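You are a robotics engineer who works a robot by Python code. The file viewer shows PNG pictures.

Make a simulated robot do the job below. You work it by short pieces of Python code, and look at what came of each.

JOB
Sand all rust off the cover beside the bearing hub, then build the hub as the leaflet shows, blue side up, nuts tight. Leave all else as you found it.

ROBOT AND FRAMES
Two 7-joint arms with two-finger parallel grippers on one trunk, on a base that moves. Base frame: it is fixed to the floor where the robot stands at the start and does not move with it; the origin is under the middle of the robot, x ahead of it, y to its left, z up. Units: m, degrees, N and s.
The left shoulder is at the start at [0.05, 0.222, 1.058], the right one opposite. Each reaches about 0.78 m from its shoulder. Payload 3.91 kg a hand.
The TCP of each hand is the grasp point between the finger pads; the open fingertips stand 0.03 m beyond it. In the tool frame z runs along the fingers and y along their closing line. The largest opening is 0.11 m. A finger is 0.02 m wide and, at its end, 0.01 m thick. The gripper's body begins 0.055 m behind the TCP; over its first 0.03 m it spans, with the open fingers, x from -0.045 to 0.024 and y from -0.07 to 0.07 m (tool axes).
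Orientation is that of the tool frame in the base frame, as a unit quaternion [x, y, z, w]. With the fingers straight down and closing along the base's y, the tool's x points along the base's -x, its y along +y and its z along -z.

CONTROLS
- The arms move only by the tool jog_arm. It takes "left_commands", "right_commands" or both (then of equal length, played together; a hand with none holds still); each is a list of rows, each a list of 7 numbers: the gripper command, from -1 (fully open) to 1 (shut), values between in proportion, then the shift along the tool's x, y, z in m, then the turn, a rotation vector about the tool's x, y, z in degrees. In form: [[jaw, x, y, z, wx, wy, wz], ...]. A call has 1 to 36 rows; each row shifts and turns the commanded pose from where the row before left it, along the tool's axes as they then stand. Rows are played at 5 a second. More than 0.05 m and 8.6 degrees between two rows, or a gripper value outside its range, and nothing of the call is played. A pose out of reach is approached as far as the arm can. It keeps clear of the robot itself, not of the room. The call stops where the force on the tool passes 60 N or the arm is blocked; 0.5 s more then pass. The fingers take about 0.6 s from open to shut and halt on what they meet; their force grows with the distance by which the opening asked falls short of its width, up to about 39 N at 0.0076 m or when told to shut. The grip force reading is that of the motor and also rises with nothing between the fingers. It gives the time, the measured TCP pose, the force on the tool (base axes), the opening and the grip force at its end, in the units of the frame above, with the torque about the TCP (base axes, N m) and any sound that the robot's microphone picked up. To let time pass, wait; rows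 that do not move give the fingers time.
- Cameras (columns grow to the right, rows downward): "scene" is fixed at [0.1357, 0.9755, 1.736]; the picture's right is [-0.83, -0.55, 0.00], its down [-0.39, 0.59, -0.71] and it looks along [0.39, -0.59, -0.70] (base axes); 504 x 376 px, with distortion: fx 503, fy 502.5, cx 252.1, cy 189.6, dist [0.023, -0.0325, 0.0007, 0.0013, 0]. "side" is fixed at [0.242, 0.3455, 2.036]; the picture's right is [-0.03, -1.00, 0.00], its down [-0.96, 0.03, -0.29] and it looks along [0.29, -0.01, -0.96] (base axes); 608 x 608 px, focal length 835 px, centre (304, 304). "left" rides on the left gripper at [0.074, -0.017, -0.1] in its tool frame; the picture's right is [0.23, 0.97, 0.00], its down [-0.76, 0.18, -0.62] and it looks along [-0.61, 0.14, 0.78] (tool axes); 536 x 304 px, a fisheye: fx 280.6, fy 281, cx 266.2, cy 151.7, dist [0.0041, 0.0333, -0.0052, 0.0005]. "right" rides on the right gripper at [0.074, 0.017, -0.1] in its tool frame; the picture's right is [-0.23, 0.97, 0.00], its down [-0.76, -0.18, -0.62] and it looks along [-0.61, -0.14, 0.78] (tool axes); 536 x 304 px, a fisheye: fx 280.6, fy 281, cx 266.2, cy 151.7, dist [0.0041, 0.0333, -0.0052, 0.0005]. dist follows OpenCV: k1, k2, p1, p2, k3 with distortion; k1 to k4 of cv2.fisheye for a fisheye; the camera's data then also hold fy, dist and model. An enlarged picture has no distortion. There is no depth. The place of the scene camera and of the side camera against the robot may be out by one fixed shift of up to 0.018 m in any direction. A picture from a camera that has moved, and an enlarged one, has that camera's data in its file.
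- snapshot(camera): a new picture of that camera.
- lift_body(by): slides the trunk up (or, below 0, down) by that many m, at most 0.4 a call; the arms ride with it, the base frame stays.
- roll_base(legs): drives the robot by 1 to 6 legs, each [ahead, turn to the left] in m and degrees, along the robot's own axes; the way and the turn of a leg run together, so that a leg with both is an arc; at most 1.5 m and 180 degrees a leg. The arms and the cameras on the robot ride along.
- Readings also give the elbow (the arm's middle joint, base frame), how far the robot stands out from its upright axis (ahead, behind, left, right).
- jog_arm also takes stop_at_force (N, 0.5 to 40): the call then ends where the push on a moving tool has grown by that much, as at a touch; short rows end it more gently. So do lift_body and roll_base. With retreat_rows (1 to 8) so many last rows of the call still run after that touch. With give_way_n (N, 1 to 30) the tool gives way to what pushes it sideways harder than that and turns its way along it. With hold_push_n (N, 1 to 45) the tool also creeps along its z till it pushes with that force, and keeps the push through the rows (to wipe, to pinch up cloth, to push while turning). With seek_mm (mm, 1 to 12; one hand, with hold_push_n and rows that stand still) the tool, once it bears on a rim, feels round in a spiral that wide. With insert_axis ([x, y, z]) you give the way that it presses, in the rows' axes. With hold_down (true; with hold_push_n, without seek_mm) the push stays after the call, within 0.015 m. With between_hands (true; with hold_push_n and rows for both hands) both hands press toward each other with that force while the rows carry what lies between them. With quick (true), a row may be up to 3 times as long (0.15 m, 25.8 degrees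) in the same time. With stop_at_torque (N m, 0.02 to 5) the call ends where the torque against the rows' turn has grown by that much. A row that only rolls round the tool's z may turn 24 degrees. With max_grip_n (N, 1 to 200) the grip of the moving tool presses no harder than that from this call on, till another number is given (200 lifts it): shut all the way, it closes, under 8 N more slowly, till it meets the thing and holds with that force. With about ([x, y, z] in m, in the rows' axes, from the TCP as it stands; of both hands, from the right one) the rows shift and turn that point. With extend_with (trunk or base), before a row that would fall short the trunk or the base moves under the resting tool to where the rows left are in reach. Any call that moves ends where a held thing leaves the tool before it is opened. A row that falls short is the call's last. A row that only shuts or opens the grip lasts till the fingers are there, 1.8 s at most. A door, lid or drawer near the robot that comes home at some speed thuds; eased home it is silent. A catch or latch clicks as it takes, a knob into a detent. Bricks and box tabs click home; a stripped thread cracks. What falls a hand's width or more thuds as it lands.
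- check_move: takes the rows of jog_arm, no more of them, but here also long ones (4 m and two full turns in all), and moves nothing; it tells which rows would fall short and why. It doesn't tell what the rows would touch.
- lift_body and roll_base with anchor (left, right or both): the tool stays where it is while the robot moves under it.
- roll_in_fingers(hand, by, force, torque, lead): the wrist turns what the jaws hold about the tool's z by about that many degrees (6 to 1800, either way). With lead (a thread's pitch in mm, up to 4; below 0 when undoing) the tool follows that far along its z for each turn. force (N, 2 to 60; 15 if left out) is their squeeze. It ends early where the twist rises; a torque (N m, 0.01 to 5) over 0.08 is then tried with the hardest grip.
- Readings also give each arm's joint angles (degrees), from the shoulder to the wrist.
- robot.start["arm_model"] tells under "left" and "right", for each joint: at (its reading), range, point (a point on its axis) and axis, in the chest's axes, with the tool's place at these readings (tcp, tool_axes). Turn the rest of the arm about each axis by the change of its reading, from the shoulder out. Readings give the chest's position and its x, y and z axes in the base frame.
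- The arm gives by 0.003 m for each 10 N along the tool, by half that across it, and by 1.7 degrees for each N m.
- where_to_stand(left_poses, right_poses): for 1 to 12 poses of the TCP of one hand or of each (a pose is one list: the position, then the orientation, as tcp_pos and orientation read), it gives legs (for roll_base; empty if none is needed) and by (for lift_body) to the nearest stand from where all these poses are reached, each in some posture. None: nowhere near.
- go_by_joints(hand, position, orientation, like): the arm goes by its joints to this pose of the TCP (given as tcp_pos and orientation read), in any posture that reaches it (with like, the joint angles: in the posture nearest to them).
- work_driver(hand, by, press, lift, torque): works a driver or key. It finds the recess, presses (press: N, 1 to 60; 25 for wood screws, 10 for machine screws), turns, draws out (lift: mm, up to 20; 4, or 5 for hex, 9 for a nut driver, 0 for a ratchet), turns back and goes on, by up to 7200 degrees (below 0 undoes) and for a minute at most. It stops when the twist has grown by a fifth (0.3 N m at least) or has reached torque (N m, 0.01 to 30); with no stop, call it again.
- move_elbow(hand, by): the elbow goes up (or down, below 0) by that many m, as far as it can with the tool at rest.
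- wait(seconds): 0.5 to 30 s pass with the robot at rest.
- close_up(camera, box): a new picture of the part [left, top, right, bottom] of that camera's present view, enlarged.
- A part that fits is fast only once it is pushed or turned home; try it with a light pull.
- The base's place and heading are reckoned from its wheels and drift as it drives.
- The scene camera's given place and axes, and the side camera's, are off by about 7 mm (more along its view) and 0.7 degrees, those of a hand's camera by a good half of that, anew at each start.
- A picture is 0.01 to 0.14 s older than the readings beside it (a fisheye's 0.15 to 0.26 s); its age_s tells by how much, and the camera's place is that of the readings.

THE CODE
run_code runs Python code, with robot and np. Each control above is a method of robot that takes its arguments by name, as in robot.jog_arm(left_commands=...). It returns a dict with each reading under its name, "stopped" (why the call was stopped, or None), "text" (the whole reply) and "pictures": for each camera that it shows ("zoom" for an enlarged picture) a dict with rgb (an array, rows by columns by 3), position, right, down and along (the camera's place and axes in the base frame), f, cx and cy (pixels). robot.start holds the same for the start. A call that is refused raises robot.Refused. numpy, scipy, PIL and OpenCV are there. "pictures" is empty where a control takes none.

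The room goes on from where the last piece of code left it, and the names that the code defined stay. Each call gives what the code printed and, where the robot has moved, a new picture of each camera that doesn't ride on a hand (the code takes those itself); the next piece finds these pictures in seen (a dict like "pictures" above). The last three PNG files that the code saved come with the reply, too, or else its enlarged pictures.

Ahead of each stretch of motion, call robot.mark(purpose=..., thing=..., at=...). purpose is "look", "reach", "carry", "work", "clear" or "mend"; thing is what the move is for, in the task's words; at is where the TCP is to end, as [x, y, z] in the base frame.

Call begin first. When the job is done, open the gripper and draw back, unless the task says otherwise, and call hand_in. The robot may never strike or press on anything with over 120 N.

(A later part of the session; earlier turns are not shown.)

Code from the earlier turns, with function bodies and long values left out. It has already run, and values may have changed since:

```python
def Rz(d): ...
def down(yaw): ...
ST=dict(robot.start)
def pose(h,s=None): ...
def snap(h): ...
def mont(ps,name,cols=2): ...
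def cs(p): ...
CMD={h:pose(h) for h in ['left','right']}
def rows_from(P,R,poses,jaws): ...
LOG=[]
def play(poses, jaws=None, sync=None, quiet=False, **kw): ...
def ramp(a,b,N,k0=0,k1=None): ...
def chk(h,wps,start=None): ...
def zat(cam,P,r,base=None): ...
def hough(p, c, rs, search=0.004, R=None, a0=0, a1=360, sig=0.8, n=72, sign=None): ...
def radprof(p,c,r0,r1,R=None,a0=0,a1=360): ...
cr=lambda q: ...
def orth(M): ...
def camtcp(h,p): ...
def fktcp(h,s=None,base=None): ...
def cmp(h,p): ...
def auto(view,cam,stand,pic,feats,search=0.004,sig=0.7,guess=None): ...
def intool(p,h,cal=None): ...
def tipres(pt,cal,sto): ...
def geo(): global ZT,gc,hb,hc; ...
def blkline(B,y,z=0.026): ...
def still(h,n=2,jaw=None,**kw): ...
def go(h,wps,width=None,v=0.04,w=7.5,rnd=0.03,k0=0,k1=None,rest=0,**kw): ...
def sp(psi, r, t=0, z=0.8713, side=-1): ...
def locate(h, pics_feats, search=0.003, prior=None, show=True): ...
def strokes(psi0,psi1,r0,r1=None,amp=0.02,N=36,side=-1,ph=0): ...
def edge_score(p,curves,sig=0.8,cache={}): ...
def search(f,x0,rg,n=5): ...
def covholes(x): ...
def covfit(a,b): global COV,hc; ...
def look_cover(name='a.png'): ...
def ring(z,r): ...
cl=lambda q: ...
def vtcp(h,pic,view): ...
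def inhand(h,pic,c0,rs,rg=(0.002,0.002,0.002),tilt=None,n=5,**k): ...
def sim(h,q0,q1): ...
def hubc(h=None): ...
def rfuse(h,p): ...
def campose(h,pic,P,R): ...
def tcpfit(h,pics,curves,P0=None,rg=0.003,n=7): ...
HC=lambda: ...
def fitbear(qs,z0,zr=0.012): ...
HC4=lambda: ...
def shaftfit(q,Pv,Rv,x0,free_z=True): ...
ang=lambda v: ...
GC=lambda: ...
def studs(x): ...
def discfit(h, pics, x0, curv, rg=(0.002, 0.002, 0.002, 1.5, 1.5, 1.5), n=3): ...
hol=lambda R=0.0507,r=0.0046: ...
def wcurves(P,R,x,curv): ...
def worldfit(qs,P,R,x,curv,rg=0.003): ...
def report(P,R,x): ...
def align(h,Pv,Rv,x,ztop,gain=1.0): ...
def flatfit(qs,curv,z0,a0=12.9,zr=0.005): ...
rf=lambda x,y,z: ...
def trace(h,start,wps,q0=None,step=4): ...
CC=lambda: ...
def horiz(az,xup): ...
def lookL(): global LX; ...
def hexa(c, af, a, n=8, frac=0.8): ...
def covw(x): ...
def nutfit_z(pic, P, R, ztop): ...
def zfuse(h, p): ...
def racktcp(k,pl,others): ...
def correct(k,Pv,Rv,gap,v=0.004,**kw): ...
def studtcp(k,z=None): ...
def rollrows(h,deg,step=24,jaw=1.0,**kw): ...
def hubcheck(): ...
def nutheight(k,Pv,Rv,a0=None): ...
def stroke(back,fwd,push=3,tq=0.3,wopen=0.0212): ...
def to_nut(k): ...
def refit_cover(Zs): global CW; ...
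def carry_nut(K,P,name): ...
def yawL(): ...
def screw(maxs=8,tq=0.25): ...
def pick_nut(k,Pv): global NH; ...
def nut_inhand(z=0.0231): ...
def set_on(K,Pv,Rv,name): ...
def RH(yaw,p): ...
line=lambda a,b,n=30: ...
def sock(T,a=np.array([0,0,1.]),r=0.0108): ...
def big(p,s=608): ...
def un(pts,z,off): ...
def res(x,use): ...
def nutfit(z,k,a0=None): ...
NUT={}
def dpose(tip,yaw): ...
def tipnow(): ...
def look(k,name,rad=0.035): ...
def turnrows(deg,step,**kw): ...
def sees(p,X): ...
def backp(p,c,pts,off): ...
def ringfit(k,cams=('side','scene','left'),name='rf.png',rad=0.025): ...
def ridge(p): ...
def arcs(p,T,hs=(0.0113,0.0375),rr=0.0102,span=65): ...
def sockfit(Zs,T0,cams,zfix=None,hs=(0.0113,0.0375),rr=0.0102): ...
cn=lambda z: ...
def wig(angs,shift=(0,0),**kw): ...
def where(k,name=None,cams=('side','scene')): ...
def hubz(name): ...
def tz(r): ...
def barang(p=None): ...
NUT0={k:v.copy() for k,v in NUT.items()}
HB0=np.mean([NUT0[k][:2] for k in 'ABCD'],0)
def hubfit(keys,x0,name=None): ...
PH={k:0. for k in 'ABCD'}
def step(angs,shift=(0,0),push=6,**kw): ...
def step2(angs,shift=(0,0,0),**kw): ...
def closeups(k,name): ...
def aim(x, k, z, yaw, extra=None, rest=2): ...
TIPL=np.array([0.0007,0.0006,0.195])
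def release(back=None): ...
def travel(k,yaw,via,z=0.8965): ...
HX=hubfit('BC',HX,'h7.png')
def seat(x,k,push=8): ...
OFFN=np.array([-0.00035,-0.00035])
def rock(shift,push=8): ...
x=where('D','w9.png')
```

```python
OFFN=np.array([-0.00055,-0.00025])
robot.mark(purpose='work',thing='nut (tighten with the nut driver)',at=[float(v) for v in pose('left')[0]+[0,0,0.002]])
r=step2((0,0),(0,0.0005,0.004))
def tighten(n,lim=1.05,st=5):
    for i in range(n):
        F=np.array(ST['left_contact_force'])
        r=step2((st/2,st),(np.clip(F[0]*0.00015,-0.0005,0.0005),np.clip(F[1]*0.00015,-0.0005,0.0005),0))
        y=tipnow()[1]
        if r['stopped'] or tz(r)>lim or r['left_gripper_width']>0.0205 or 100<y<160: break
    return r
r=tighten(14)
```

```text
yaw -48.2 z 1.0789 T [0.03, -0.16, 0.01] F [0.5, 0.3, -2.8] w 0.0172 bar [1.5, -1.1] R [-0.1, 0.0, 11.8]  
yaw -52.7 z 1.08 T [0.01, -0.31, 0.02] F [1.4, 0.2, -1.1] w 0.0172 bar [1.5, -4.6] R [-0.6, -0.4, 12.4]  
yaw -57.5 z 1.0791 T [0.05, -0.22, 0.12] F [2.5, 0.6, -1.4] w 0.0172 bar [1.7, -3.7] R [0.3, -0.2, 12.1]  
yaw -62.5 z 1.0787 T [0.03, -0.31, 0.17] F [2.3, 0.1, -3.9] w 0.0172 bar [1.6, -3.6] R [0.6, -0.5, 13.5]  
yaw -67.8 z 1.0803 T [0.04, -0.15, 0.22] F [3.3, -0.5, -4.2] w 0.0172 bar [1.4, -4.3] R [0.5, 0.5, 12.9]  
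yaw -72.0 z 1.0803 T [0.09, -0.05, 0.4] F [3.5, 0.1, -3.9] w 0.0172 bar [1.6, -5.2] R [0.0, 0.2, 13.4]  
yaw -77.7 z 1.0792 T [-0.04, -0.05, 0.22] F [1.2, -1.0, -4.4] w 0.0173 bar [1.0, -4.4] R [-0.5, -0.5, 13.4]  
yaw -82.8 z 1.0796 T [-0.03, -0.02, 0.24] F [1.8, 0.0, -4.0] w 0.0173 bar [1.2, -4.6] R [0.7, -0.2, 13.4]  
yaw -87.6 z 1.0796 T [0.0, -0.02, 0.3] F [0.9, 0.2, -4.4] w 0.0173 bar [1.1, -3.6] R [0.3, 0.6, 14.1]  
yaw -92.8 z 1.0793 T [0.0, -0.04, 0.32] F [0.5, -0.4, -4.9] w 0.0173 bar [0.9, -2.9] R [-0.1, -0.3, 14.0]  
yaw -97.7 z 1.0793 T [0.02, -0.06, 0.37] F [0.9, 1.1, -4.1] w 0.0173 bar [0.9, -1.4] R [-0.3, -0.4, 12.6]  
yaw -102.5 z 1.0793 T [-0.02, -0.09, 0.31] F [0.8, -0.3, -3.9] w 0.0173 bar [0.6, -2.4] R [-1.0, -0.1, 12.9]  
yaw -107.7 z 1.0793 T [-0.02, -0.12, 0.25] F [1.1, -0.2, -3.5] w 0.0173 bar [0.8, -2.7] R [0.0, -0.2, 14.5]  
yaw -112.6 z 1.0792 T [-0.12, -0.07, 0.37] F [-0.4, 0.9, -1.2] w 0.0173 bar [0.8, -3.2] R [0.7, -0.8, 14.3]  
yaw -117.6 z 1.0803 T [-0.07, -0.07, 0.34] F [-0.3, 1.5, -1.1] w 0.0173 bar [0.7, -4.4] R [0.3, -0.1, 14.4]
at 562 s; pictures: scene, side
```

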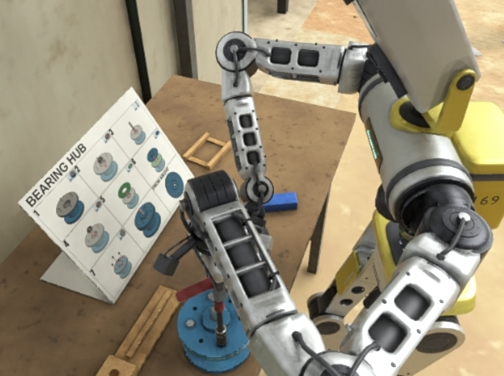

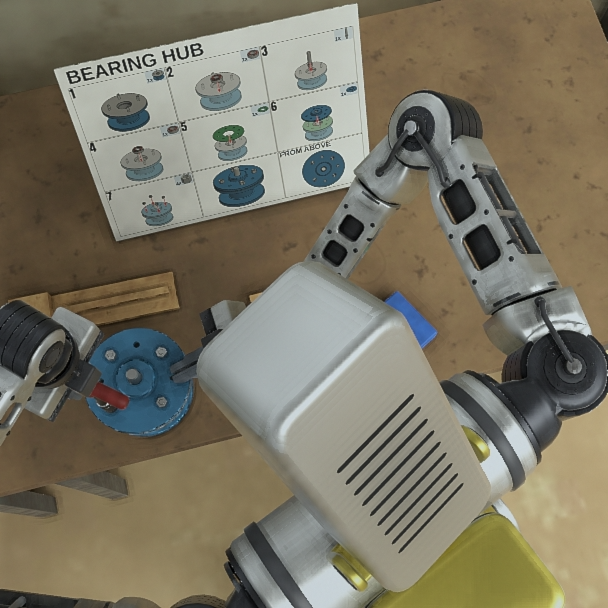

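```python
r=tighten(17)
```

```text
yaw -122.5 z 1.0795 T [-0.11, -0.08, 0.32] F [1.0, 2.0, -2.6] w 0.0173 bar [0.3, -3.7] R [0.3, 0.0, 13.4]  
yaw -127.5 z 1.0795 T [-0.15, -0.14, 0.42] F [1.9, 1.1, -2.6] w 0.0173 bar [0.9, -3.6] R [0.1, -0.9, 13.8]  
yaw -132.5 z 1.0786 T [-0.2, -0.11, 0.35] F [2.2, 0.0, -0.6] w 0.0173 bar [0.6, -4.5] R [0.6, 0.0, 13.2]  
yaw -137.8 z 1.0799 T [-0.23, -0.09, 0.32] F [0.4, -0.1, 0.4] w 0.0173 bar [-0.2, -3.1] R [0.0, 0.0, 13.9]  
yaw -141.9 z 1.0803 T [-0.2, -0.13, 0.45] F [0.1, -2.1, -3.5] w 0.0173 bar [-0.1, -1.8] R [-0.6, -1.0, 13.3]  
yaw -148.0 z 1.0795 T [-0.23, -0.15, 0.33] F [0.8, -1.8, -0.8] w 0.0173 bar [0.7, -2.9] R [-0.2, 0.0, 12.5]  
yaw -152.2 z 1.0795 T [-0.22, -0.14, 0.5] F [0.5, 0.4, -1.2] w 0.0173 bar [0.9, -3.2] R [-0.7, 0.1, 13.1]  
yaw -157.7 z 1.0795 T [-0.12, -0.08, 0.4] F [1.2, -0.2, -3.6] w 0.0173 bar [0.2, -2.5] R [-0.2, 0.3, 14.1]  
yaw -162.4 z 1.0795 T [-0.22, -0.15, 0.57] F [1.3, 0.3, -3.6] w 0.0173 bar [0.2, -1.4] R [0.2, -0.2, 13.2]  
yaw -167.8 z 1.0802 T [-0.2, -0.07, 0.36] F [0.6, -0.2, -4.2] w 0.0177 bar [-0.1, -2.5] R [0.7, 0.1, 14.0]  
yaw -172.4 z 1.0802 T [-0.28, -0.16, 0.57] F [0.0, -3.1, -4.7] w 0.0177 bar [-0.3, -2.2] R [-0.2, -0.8, 13.4]  
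yaw -177.6 z 1.0802 T [-0.24, -0.12, 0.53] F [-1.5, -1.1, -3.7] w 0.0177 bar [-0.3, -2.1] R [-0.2, -0.7, 12.3]  
yaw 178.3 z 1.0802 T [-0.11, -0.14, 0.83] F [-0.1, -1.2, -4.4] w 0.0182 bar [-0.5, -0.9] R [0.4, 0.4, 12.0]  
yaw 172.5 z 1.0804 T [-0.1, -0.07, 0.56] F [0.3, 0.7, -4.6] w 0.018 bar [-2.5, -1.2] R [-1.1, -0.4, 12.9]  
yaw 167.7 z 1.0804 T [-0.13, -0.14, 0.56] F [0.8, 0.4, -4.9] w 0.018 bar [-2.2, -3.2] R [-0.4, 0.5, 13.2]  
yaw 163.2 z 1.0804 T [-0.15, -0.06, 0.92] F [1.4, -0.6, -2.6] w 0.018 bar [-2.2, -2.9] R [-0.4, -0.6, 13.6]  
yaw 158.3 z 1.0804 T [-0.03, 0.03, 1.12] F [0.5, -0.3, -3.3] w 0.0198 bar [-6.9, -2.3] R [-1.0, 0.8, 12.4]
at 574 s; pictures: scene, side
```

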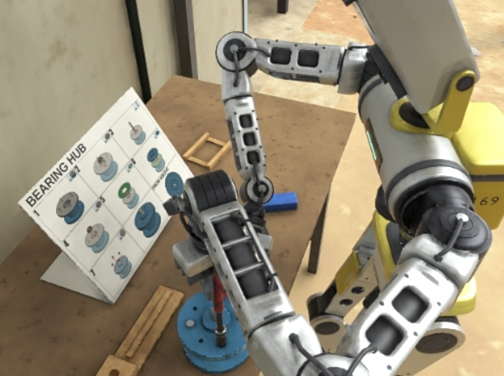

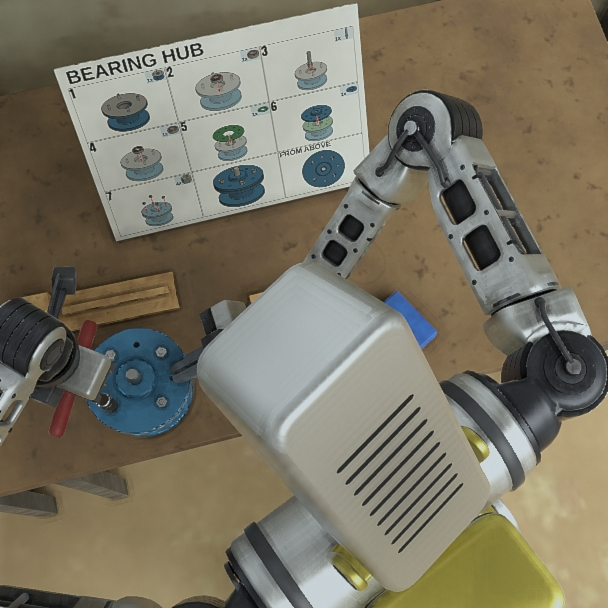

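```python
robot.mark(purpose='clear',thing='nut (draw the nut driver off)',at=[float(v) for v in pose('left')[0]+[0,0,0.013]])
yD,r=release()
if not r['stopped']:
    PH['D']=yD-360+32-(NUT0['D'][2]+HX[2])
    mid=(NUT['A'][:2]+NUT['D'][:2])/2
    r=travel('A',NUT['A'][2]-30,[NUT['D'][:2]*0.75+0.25*NUT['A'][:2],NUT['D'][:2]*0.25+0.75*NUT['A'][:2]]);print(tipnow(),NUT['A'])
    HX=hubfit('BCD',HX,'h8.png')
    x=where('A','w10.png')
```

```text
yaw 169.3 z 1.0791 T [-0.19, 0.1, -0.03] F [-0.8, -0.9, -2.5] w 0.0171 bar [1.4, -3.4] R [0.5, -1.0, 13.5]  
yaw 169.9 z 1.0929 T [-0.02, 0.01, 0.02] F [0.5, 0.2, -2.2] w 0.0171 bar [0.9, -3.0] R [-0.5, -0.7, 13.1]  
left at [0.5029 0.6148 1.0912] err mm [ 0.8 -0.9 -0.3] deg [ 0.04  0.36 -0.1 ] F [0.5, 0.0, -2.8] T [0.0, -0.01, -0.01] w 0.017 39.0 q [97.7, 38.8, -84.9, 100.8, 98.0, -98.9, -22.0]
{'left_mean force': [0.05, -0.02, -2.03], 'right_mean force': [0.13, 0.34, 13.3], "left joints allow a turn about the tool's z of": [150.0, -190.0], 'stops so far': '1, the hardest at 84 N'}
(array([0.5017, 0.6159, 0.8962]), np.float64(-49.18257298073392), array([-0.36,  0.04])) [  0.5026   0.6169 -19.087    0.0075]
hub shift mm [-4.1  5.1] turn -9.94 score 5.06
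vision tip [0.5016 0.6151 0.8955] 7.03 off [-0.88 -1.78]
at 581 s; pictures: scene, side, h8.png, w10.png
```

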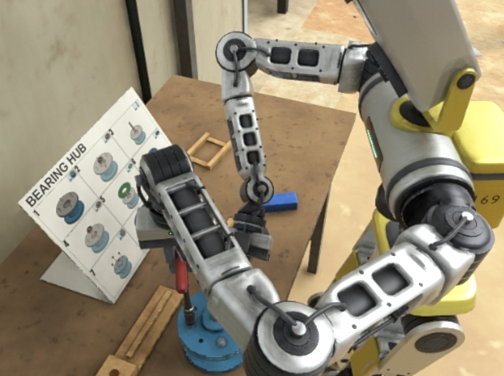

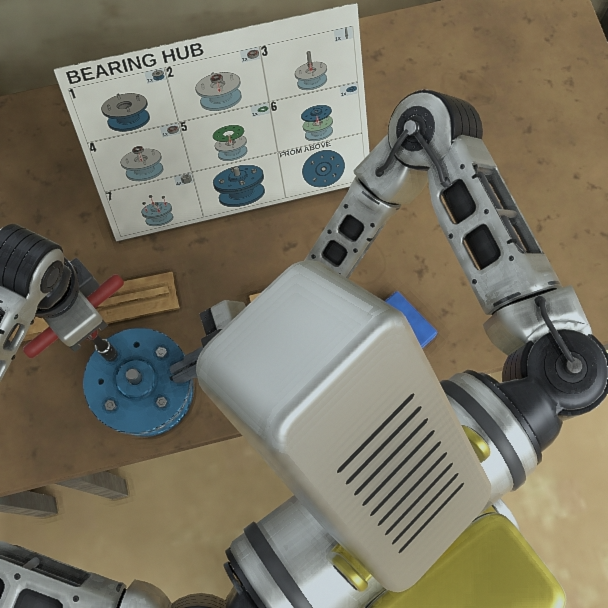

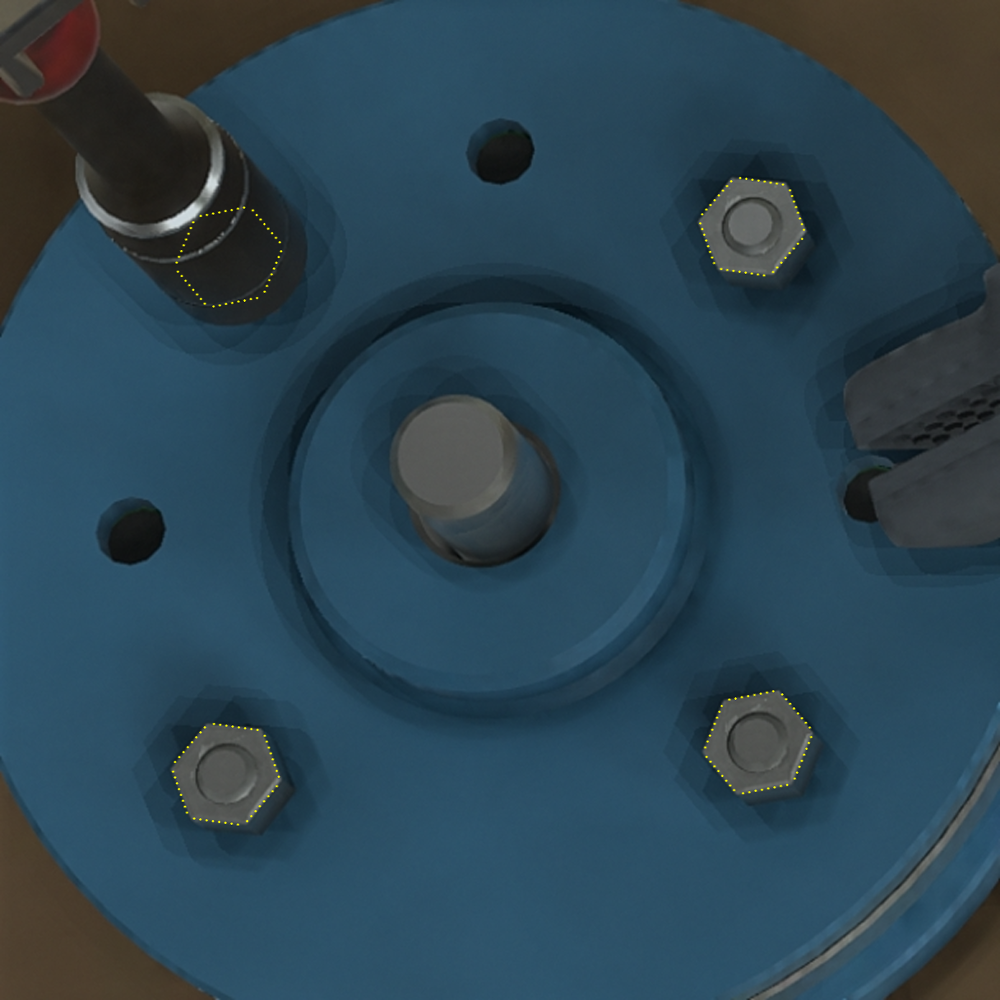

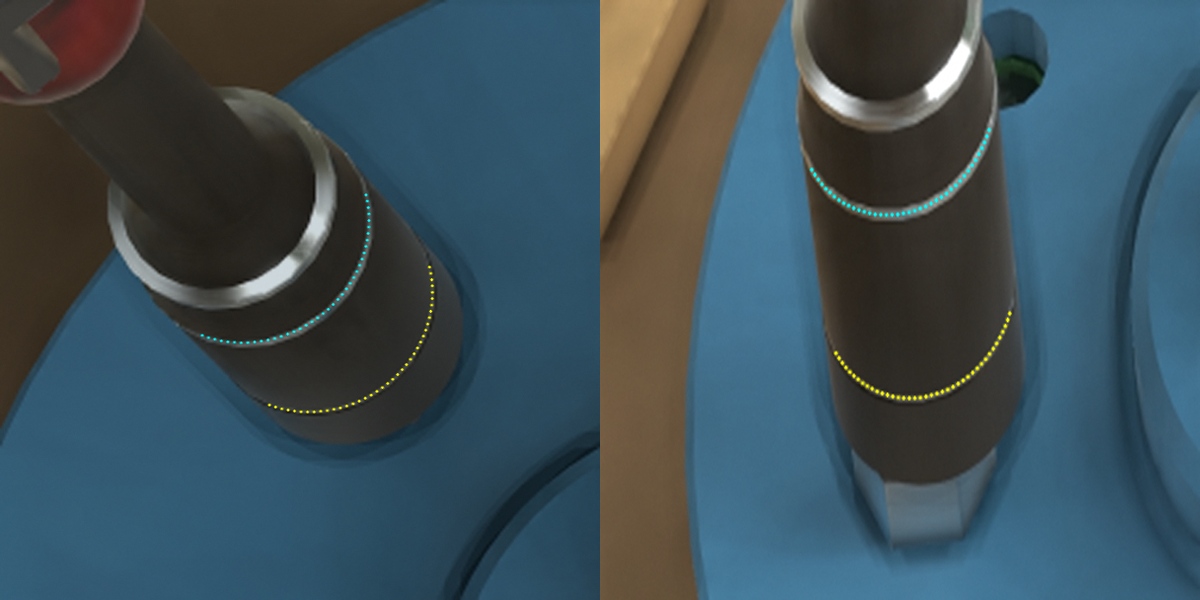

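```python
import io,contextlib
def seat(x,k):
    for it in range(2):
        d=NUT[k][:2]+OFFN-x[:2];dz=(0.8942 if it==0 else 0.8932)-x[2]
        if it==1 and np.linalg.norm(d)<0.0003: break
        P0,R0=CMD['left']
        with contextlib.redirect_stdout(io.StringIO()): play({'left':[(P0+np.r_[d,dz],R0)]*(2 if it==0 else 1)},quiet=True)
        if it==0: x=where(k)
    r=rock((0,0),push=5);x=where(k)
    for it in range(2):
        if x[2]<0.887: break
        d=NUT[k][:2]+OFFN-x[:2];r=rock(d*1.8,push=5);x=where(k)
    return x
robot.mark(purpose='work',thing='nut (seat the nut driver)',at=[0.502,0.616,1.078])
x=seat(x,'A');x=where('A','w11.png')
```

```text
vision tip [0.5024 0.6168 0.8943] 6.96 off [-0.15 -0.09]
(array([0.5025, 0.6187, 0.8938]), np.float64(-49.28619043629311), array([0., 0.])) [0.0, 0.01, 0.01] [-0.2, 0.4, 3.6] None
vision tip [0.5015 0.6169 0.8922] 7.04 off [-1.  0.]
(array([0.5017, 0.6171, 0.8925]), np.float64(-49.18295166471655), array([-0.46,  0.09])) [0.08, 0.13, -0.02] [-0.6, 0.7, 1.7] None
vision tip [0.5018 0.6165 0.8922] 7.03 off [-0.73 -0.45]
(array([0.5022, 0.6177, 0.8852]), np.float64(-49.28631360995829), array([-0.26,  0.25])) [-0.03, 0.02, 0.03] [1.2, 0.1, -2.5] None
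vision tip [0.5023 0.6166 0.8848] 6.95 off [-0.22 -0.33]
vision tip [0.5023 0.6166 0.8848] 6.95 off [-0.22 -0.33]
at 588 s; pictures: scene, side, w11.png
```

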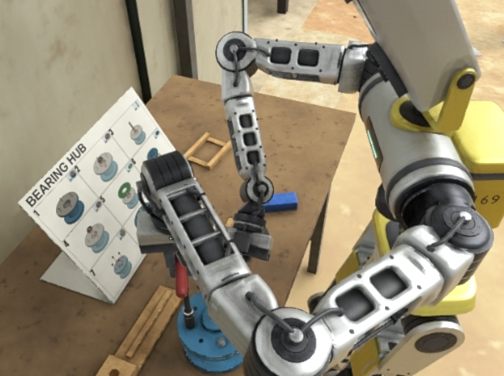

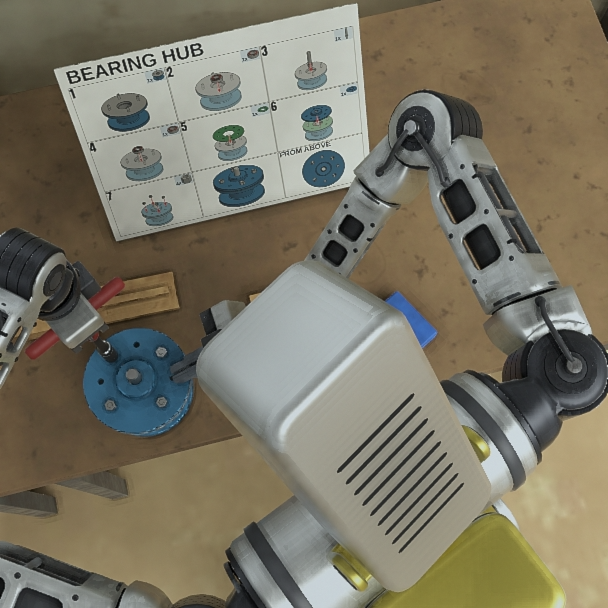

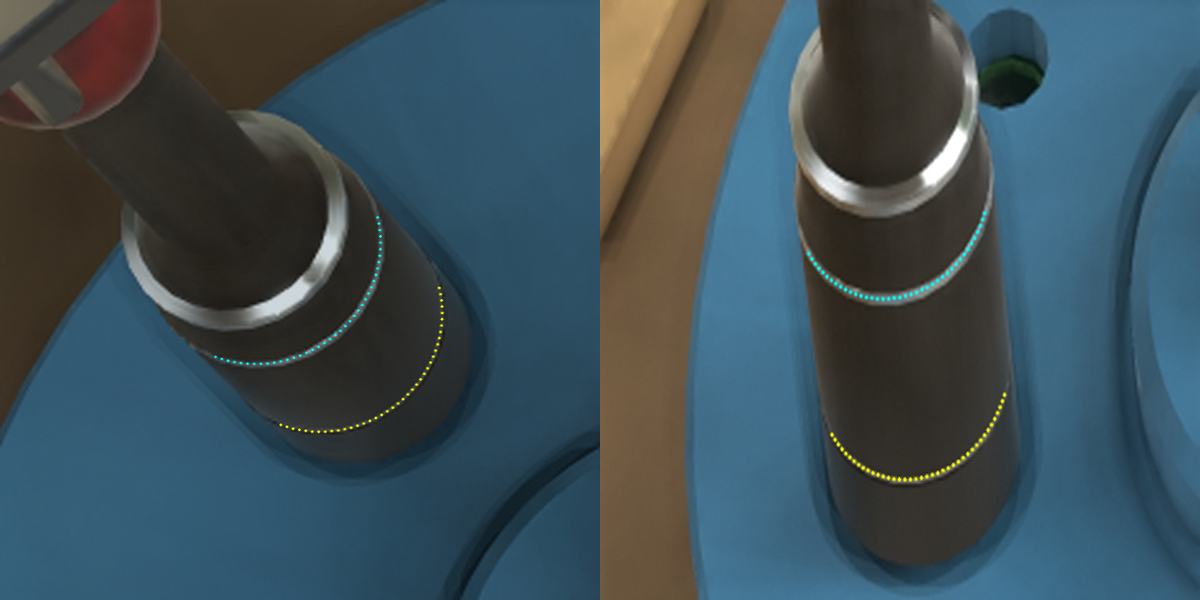

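```python
P,R=CMD['left'];chk('left',[(P,R@Rz(80)),(P,R@Rz(157))])
robot.mark(purpose='work',thing='nut (tighten with the nut driver)',at=[float(v) for v in pose('left')[0]])
def sweep(total=130):
    a=np.cumsum([3,5]+[7]*int((total-13)//7)+[5]);r=step2(tuple(a));return r
r=sweep(132)
r=tighten(6)
```

```text
left hand would fall short: row 11 (row 11: joint 7 at its end (1 is at the shoulder); short by 0.0 m and 6.0 degrees; another posture of the arm reaches the last pose; with extend_with the robot looks for a place from which the rows are in reach)
yaw 179.2 z 1.0802 T [-0.06, -0.01, 0.32] F [1.7, -1.3, -4.4] w 0.0176 bar [-0.3, -3.3] R [-0.1, -0.8, 12.5]  
yaw 174.5 z 1.08 T [-0.12, 0.02, 0.39] F [-0.3, -1.1, -4.0] w 0.0173 bar [0.2, -2.8] R [1.0, -0.2, 12.8]  
yaw 169.7 z 1.0795 T [-0.11, -0.09, 0.32] F [0.1, -1.1, -4.6] w 0.0173 bar [0.6, -2.8] R [-0.6, -0.7, 12.6]  
yaw 164.7 z 1.0795 T [0.02, 0.03, 0.41] F [-1.2, -1.1, -5.2] w 0.0173 bar [0.4, -1.3] R [0.2, 0.9, 12.6]  
yaw 160.4 z 1.0812 T [-0.11, -0.02, 0.31] F [1.8, -1.4, -4.3] w 0.0173 bar [0.2, -3.4] R [-0.1, -0.9, 14.1]  
yaw 160.2 z 1.0799 T [-0.11, -0.15, 0.19] F [1.5, -0.8, -4.4] w 0.0173 bar [0.9, -2.3] R [-0.4, -0.3, 13.5]  
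yaw 160.4 z 1.0802 T [-0.2, -0.21, 0.21] F [3.3, -1.5, -2.4] w 0.0173 bar [1.2, -3.1] R [0.1, 0.8, 13.2]
at 597 s; pictures: scene, side
```

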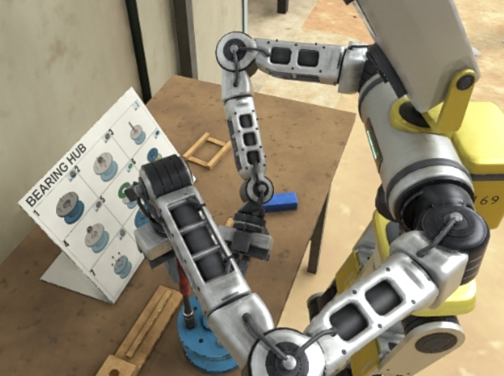

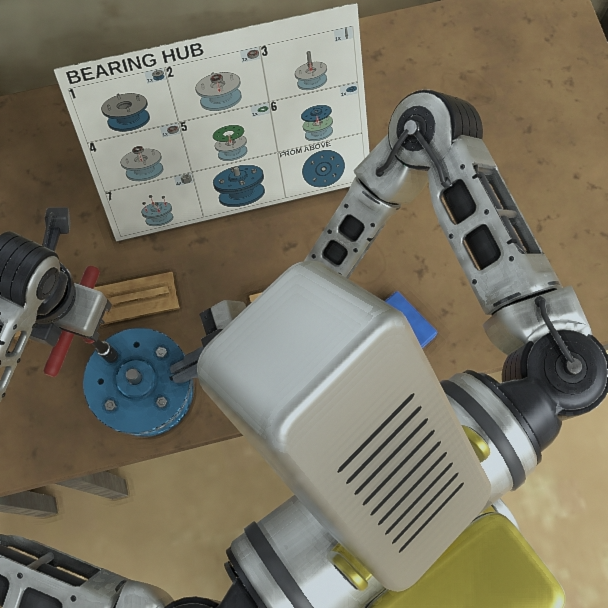

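```python
print(LOG[-1]);print(CMD['left'],np.degrees(np.arctan2(-CMD['left'][1][1,0],-CMD['left'][1][0,0])))
pr=snap('right');zz_=[zat('right',np.r_[NUT[k][:2],0.885],0.014,pr) for k in 'BC']
mont([big(np.asarray(z['rgb'])[::-1,::-1],800) for z in zz_],'cl10.png',2)
```

```text
time: 597.4
left_tcp_pos: [0.5008, 0.6197, 1.0802]
left_orientation: [0.986, -0.17, 0.003, 0.004]
left_contact_force: [3.3, -1.5, -2.4]
left_ft_torque: [-0.2, -0.21, 0.21]
left_gripper_width: 0.0173
left_grasp_force: 38.8
left_joint angles: [83.9, 38.0, -68.4, 101.4, 89.2, -107.8, -172.7]
left_elbow: [0.2444, 0.729, 1.1822]
right_tcp_pos: [0.4805, 0.5004, 0.9053]
right_orientation: [0.714, -0.514, -0.385, -0.28]
right_contact_force: [0.1, 0.8, 13.2]
right_ft_torque: [0.26, 0.1, 0.01]
right_gripper_width: 0.0033
right_grasp_force: 0.0
right_joint angles: [93.1, 17.2, -134.5, 115.3, -24.4, -25.8, 114.3]
right_elbow: [0.6811, 0.1952, 1.1989]
left joints allow a turn about the tool's z of: [0.0, -340.0]
trunk travel left (down, up): [-0.443, 0.039]
robot x, y, heading: [0.2337, 0.2352, 35.6]
stands out: [0.521, 0.293, 0.46, 0.363]
chest position: [0.2349, 0.2366, 1.1989]
chest axes: [[0.8131, 0.5822, 0.0004], [-0.5822, 0.8131, 0.0005], [0.0, -0.0007, 1.0]]
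stops so far: 1, the hardest at 84 N
(array([0.5034, 0.6178, 1.0802]), array([[ 0.8564, -0.5163,  0.    ],
       [-0.5163, -0.8564,  0.    ],
       [ 0.    ,  0.    , -1.    ]])) 148.9130206869686
at 597 s; pictures: cl10.png
```

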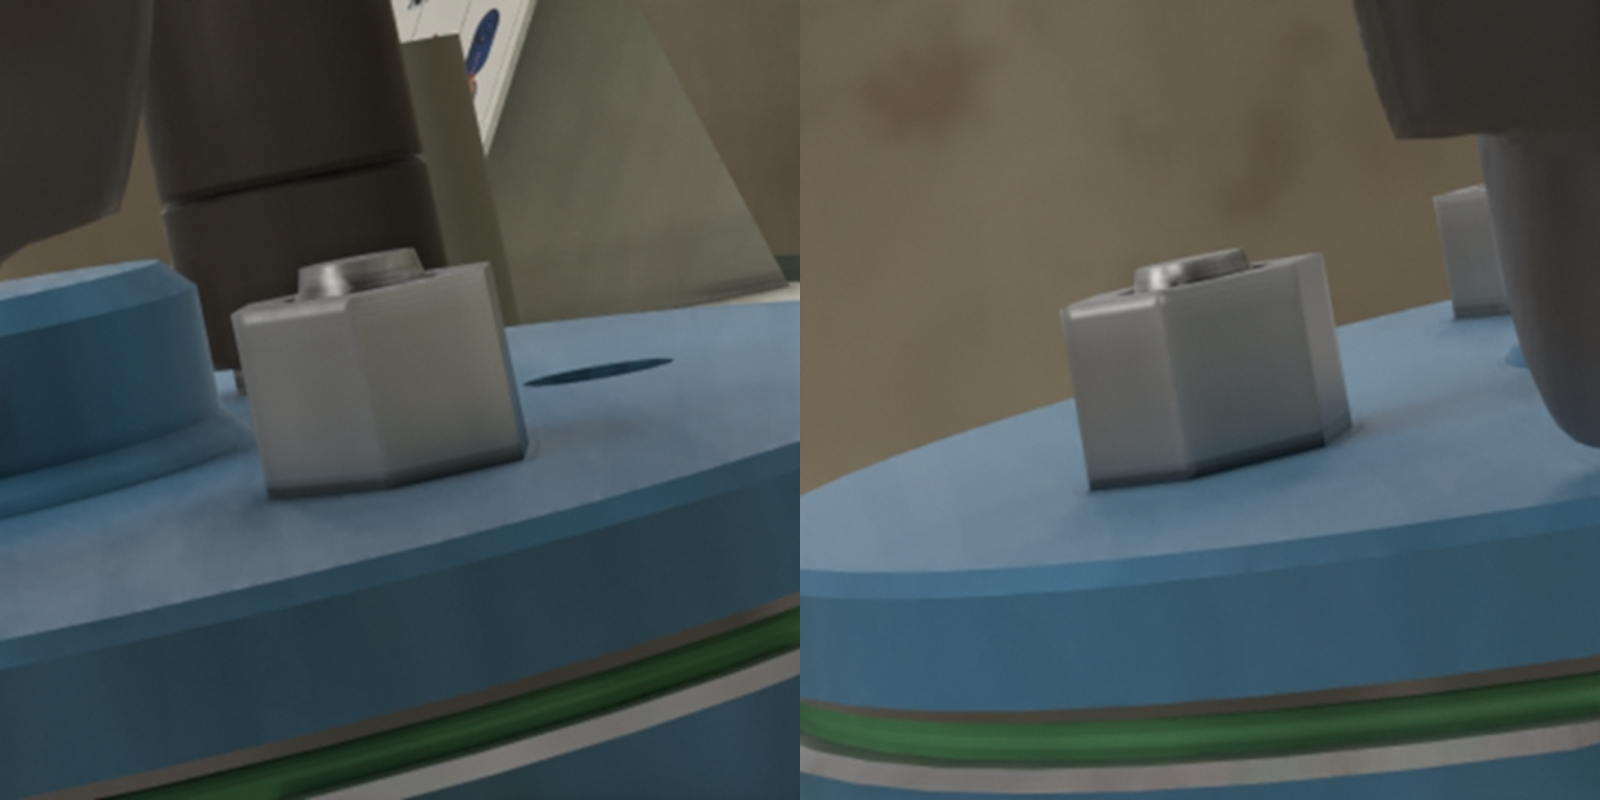

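```python
robot.mark(purpose='work',thing='nut (draw the nut driver off for a new stroke)',at=[float(v) for v in pose('left')[0]+[0,0,0.013]])
y0=tipnow()[1];r=step2((-3,-3),(0.001,-0.0005,0))
if tipnow()[1]-y0<1.2: r=step2((-5,-10,-10))
yA=tipnow()[1]
r=step2((0,0,0),(0,0,0.013),stop_at_force=15)
def restroke(k,yrel,back=120):
    Pm,Rm=pose('left');CMD['left']=(Pm,Rm);T0=Pm+Rm@TIPL;tg=np.r_[NUT[k][:2]+OFFN+[0,0.001],0.8965];ps_=[]
    for s in [0.06,0.2,0.38,0.56,0.74,0.88,0.97,1,1,1]:
        R=down(yrel+s*back);T=T0+(tg-T0)*s;ps_.append((T-R@TIPL,R))
    return play({'left':ps_})
if not r['stopped']:
    r=restroke('A',yA,121);print(tipnow());x=where('A','w12.png')
```

```text
yaw 163.4 z 1.0793 T [-0.1, -0.17, 0.03] F [1.4, -0.5, -2.5] w 0.0172 bar [1.5, -2.3] R [0.6, 0.0, 13.4]  
yaw 163.4 z 1.0929 T [-0.04, 0.04, 0.0] F [-0.8, 0.2, -2.1] w 0.0172 bar [1.7, -3.2] R [0.6, -0.5, 14.1]  
left at [0.5023 0.6164 1.0917] err mm [ 0.7 -0.4  0.2] deg [0.   0.   0.18] F [0.4, 0.5, -3.2] T [-0.01, 0.01, -0.01] w 0.0172 38.6 q [93.4, 38.9, -79.7, 101.0, 95.2, -101.6, -48.1]
{'left_mean force': [0.03, -0.24, -2.54], 'right_mean force': [0.05, -0.13, 12.83], "left joints allow a turn about the tool's z of": [120.0, -220.0], 'stops so far': '1, the hardest at 84 N'}
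(array([0.5027, 0.6172, 0.8967]), np.float64(-75.3678627827091), array([0., 0.]))
vision tip [0.5015 0.618  0.8956] 6.85 off [-1.04  1.03]
at 601 s; pictures: scene, side, w12.png
```

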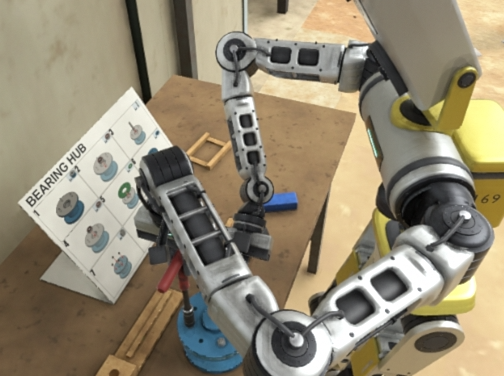

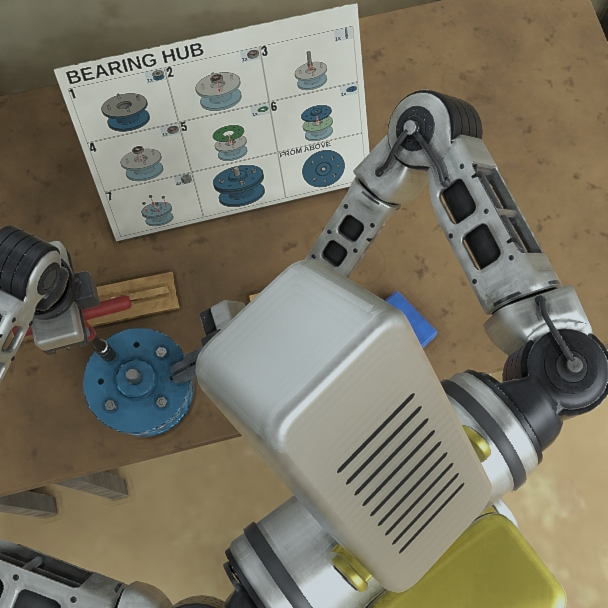

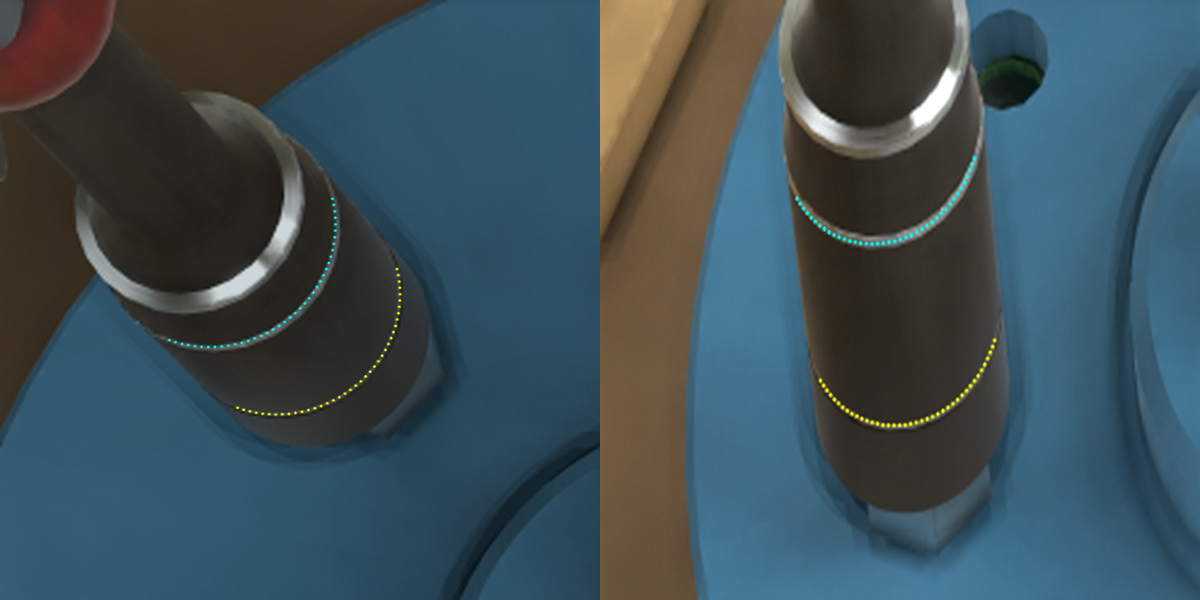

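```python
OFFN=np.array([-0.00015,-0.00033])
robot.mark(purpose='work',thing='nut (tighten with the nut driver)',at=[0.502,0.616,1.080])
x=seat(x,'A')
def rimclear(x):
    if x[2]<0.8838:
        F=ST['left_contact_force'][2]+2.4
        return step2((0,0),(0,0,0.8848-x[2]+max(F,0)*0.0003))
if x[2]<0.887:
    rimclear(x);r=tighten(16)
```

```text
vision tip [0.5019 0.6167 0.8942] 6.89 off [-0.63 -0.27]
(array([0.5047, 0.6158, 0.8927]), np.float64(-75.45864859271936), array([ 0.11, -0.23])) [0.01, 0.13, 0.01] [-0.1, 0.2, 3.9] None
vision tip [0.5031 0.6162 0.8916] 6.84 off [ 0.55 -0.67]
(array([0.5028, 0.6171, 0.8856]), np.float64(-75.45927308136721), array([ 0.57, -0.01])) [-0.09, -0.14, 0.02] [0.6, -0.3, -2.7] None
vision tip [0.5022 0.6166 0.8847] 6.92 off [-0.3  -0.31]
yaw -79.9 z 1.0803 T [-0.13, -0.01, 0.25] F [1.9, 0.3, -4.2] w 0.0172 bar [1.6, -3.2] R [0.7, 0.4, 13.7]  
yaw -84.0 z 1.0801 T [-0.16, -0.14, 0.42] F [0.9, 0.8, -3.1] w 0.0173 bar [1.3, -3.2] R [0.7, 0.0, 14.3]  
yaw -88.5 z 1.0804 T [-0.01, 0.01, 1.08] F [2.9, -0.1, -4.0] w 0.0182 bar [-2.7, -2.9] R [0.3, 0.4, 12.6]
at 609 s; pictures: scene, side, 1063_zoom.png, 1066_zoom.png, 1068_zoom.png
```

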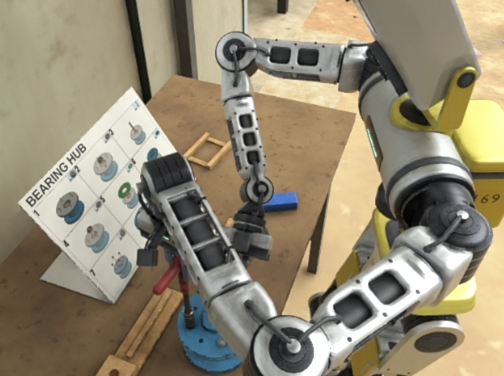

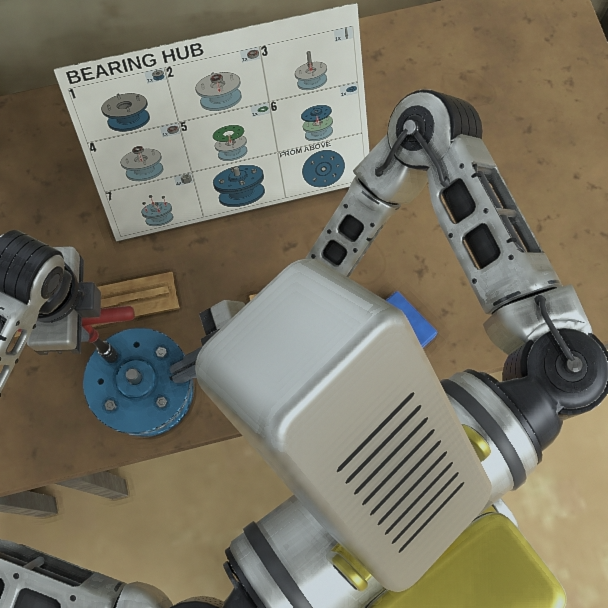

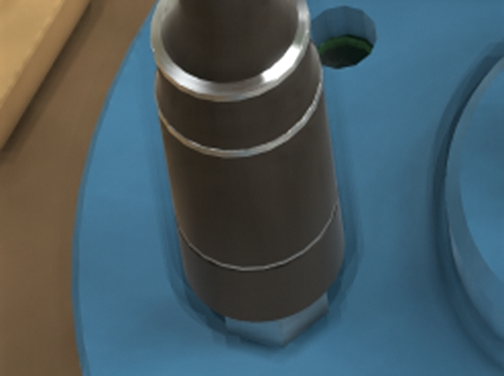

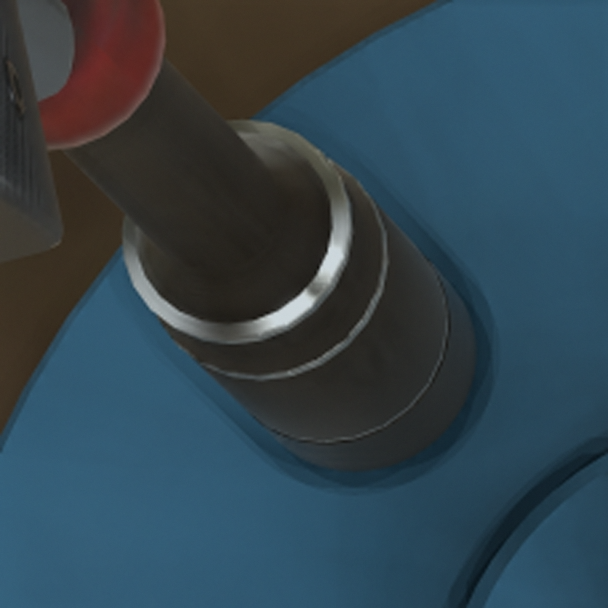

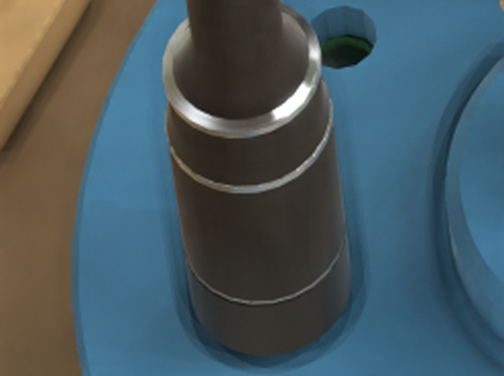

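```python
for i in range(3):
    r=step2((2,4))
    if tz(r)<0.8 or r['left_gripper_width']>0.0215: break
print('bar azimuth',tipnow()[1]-barang()[0])
```

```text
yaw -92.3 z 1.0805 T [-0.03, 0.0, 1.14] F [0.9, 0.5, -4.5] w 0.0198 bar [-6.3, -2.8] R [0.6, 0.9, 13.2]  
yaw -96.2 z 1.0806 T [0.02, 0.04, 1.21] F [0.9, 0.4, -2.1] w 0.0215 bar [-9.8, -2.5] R [-0.5, -0.6, 13.7]  
yaw -99.8 z 1.0807 T [-0.04, -0.01, 1.34] F [0.2, 1.4, -1.5] w 0.0229 bar [-13.6, -3.4] R [0.3, -0.6, 14.2]  
bar azimuth -86.11661885924953
at 611 s; pictures: scene, side
```

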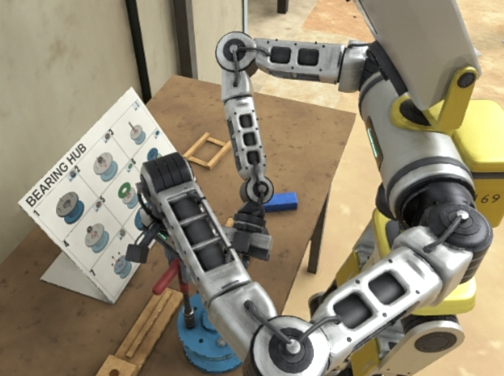

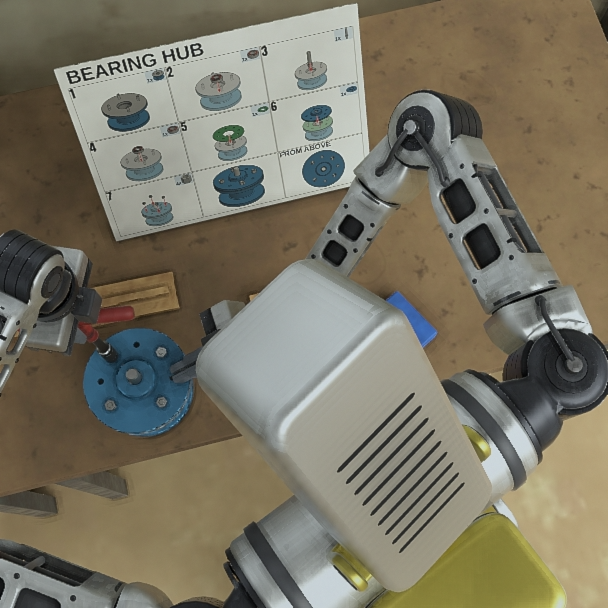

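```python
robot.mark(purpose='clear',thing='nut (draw the nut driver off)',at=[float(v) for v in pose('left')[0]+[0,0,0.013]])
yA2,r=release()
if not r['stopped']:
    PH['A']=yA2+32-(NUT0['A'][2]+HX[2])
    hc=HB0+HX[:2];u=(NUT['D'][:2]-hc)/0.051
    r=travel('C',NUT['C'][2]-30,[NUT['A'][:2]*0.8+0.2*(hc+0.05*u),hc+0.036*u,NUT['C'][:2]*0.8+0.2*(hc+0.05*u)]);print(tipnow(),NUT['C'])
    ps=snap('side')
    def phase(k,a0):
        z=zat('side',np.r_[NUT[k][:2],0.888],0.02,ps);p=cs(z)
        x_,s=search(lambda x:edge_score(p,hexa([x[0],x[1],0.8882],0.013,x[2]+30),2.0),[NUT[k][0],NUT[k][1],a0],[0.0006,0.0006,12],5)
        print(k,'phase',round(x_[2]%60,1),'hub-relative',round((x_[2]-HX[2])%60-180,1),round(s,2));return z
    zz_=[phase('A',yA2+32),phase('B',20),phase('D',22)]
    mont(zz_,'ph.png',3)
    x=where('C','w13.png')
```

```text
yaw -82.3 z 1.0794 T [-0.08, -0.15, -0.04] F [0.9, -1.0, -2.2] w 0.0176 bar [1.0, -3.3] R [-0.3, 0.2, 12.1]  
yaw -82.5 z 1.093 T [0.03, -0.01, 0.0] F [0.3, 0.3, -1.8] w 0.0176 bar [0.9, -3.7] R [0.6, 0.4, 13.4]  
left at [0.4346 0.5391 1.0909] err mm [ 0.2 -1.4 -0.6] deg [ 0.16 -0.2   0.04] F [-0.4, -0.2, -2.7] T [-0.01, 0.02, 0.0] w 0.0175 38.7 q [94.7, 41.6, -77.5, 123.0, 101.4, -101.0, -2.3]
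{'left_mean force': [0.05, -0.06, -2.11], 'right_mean force': [0.25, 0.24, 13.31], "left joints allow a turn about the tool's z of": [170.0, -180.0], 'stops so far': '1, the hardest at 84 N'}
(array([0.4353, 0.5406, 0.8959]), np.float64(-49.54229574291549), array([0.2 , 0.16])) [  0.4345   0.5417 -19.5854   0.0075]
A phase 11.5 hub-relative -158.5 1.33
B phase 12.9 hub-relative -157.1 0.69
D phase 24.0 hub-relative -146.1 2.48
vision tip [0.4347 0.5399 0.8948] 3.19 off [ 0.18 -1.77]
at 616 s; pictures: scene, side, ph.png, w13.png
```

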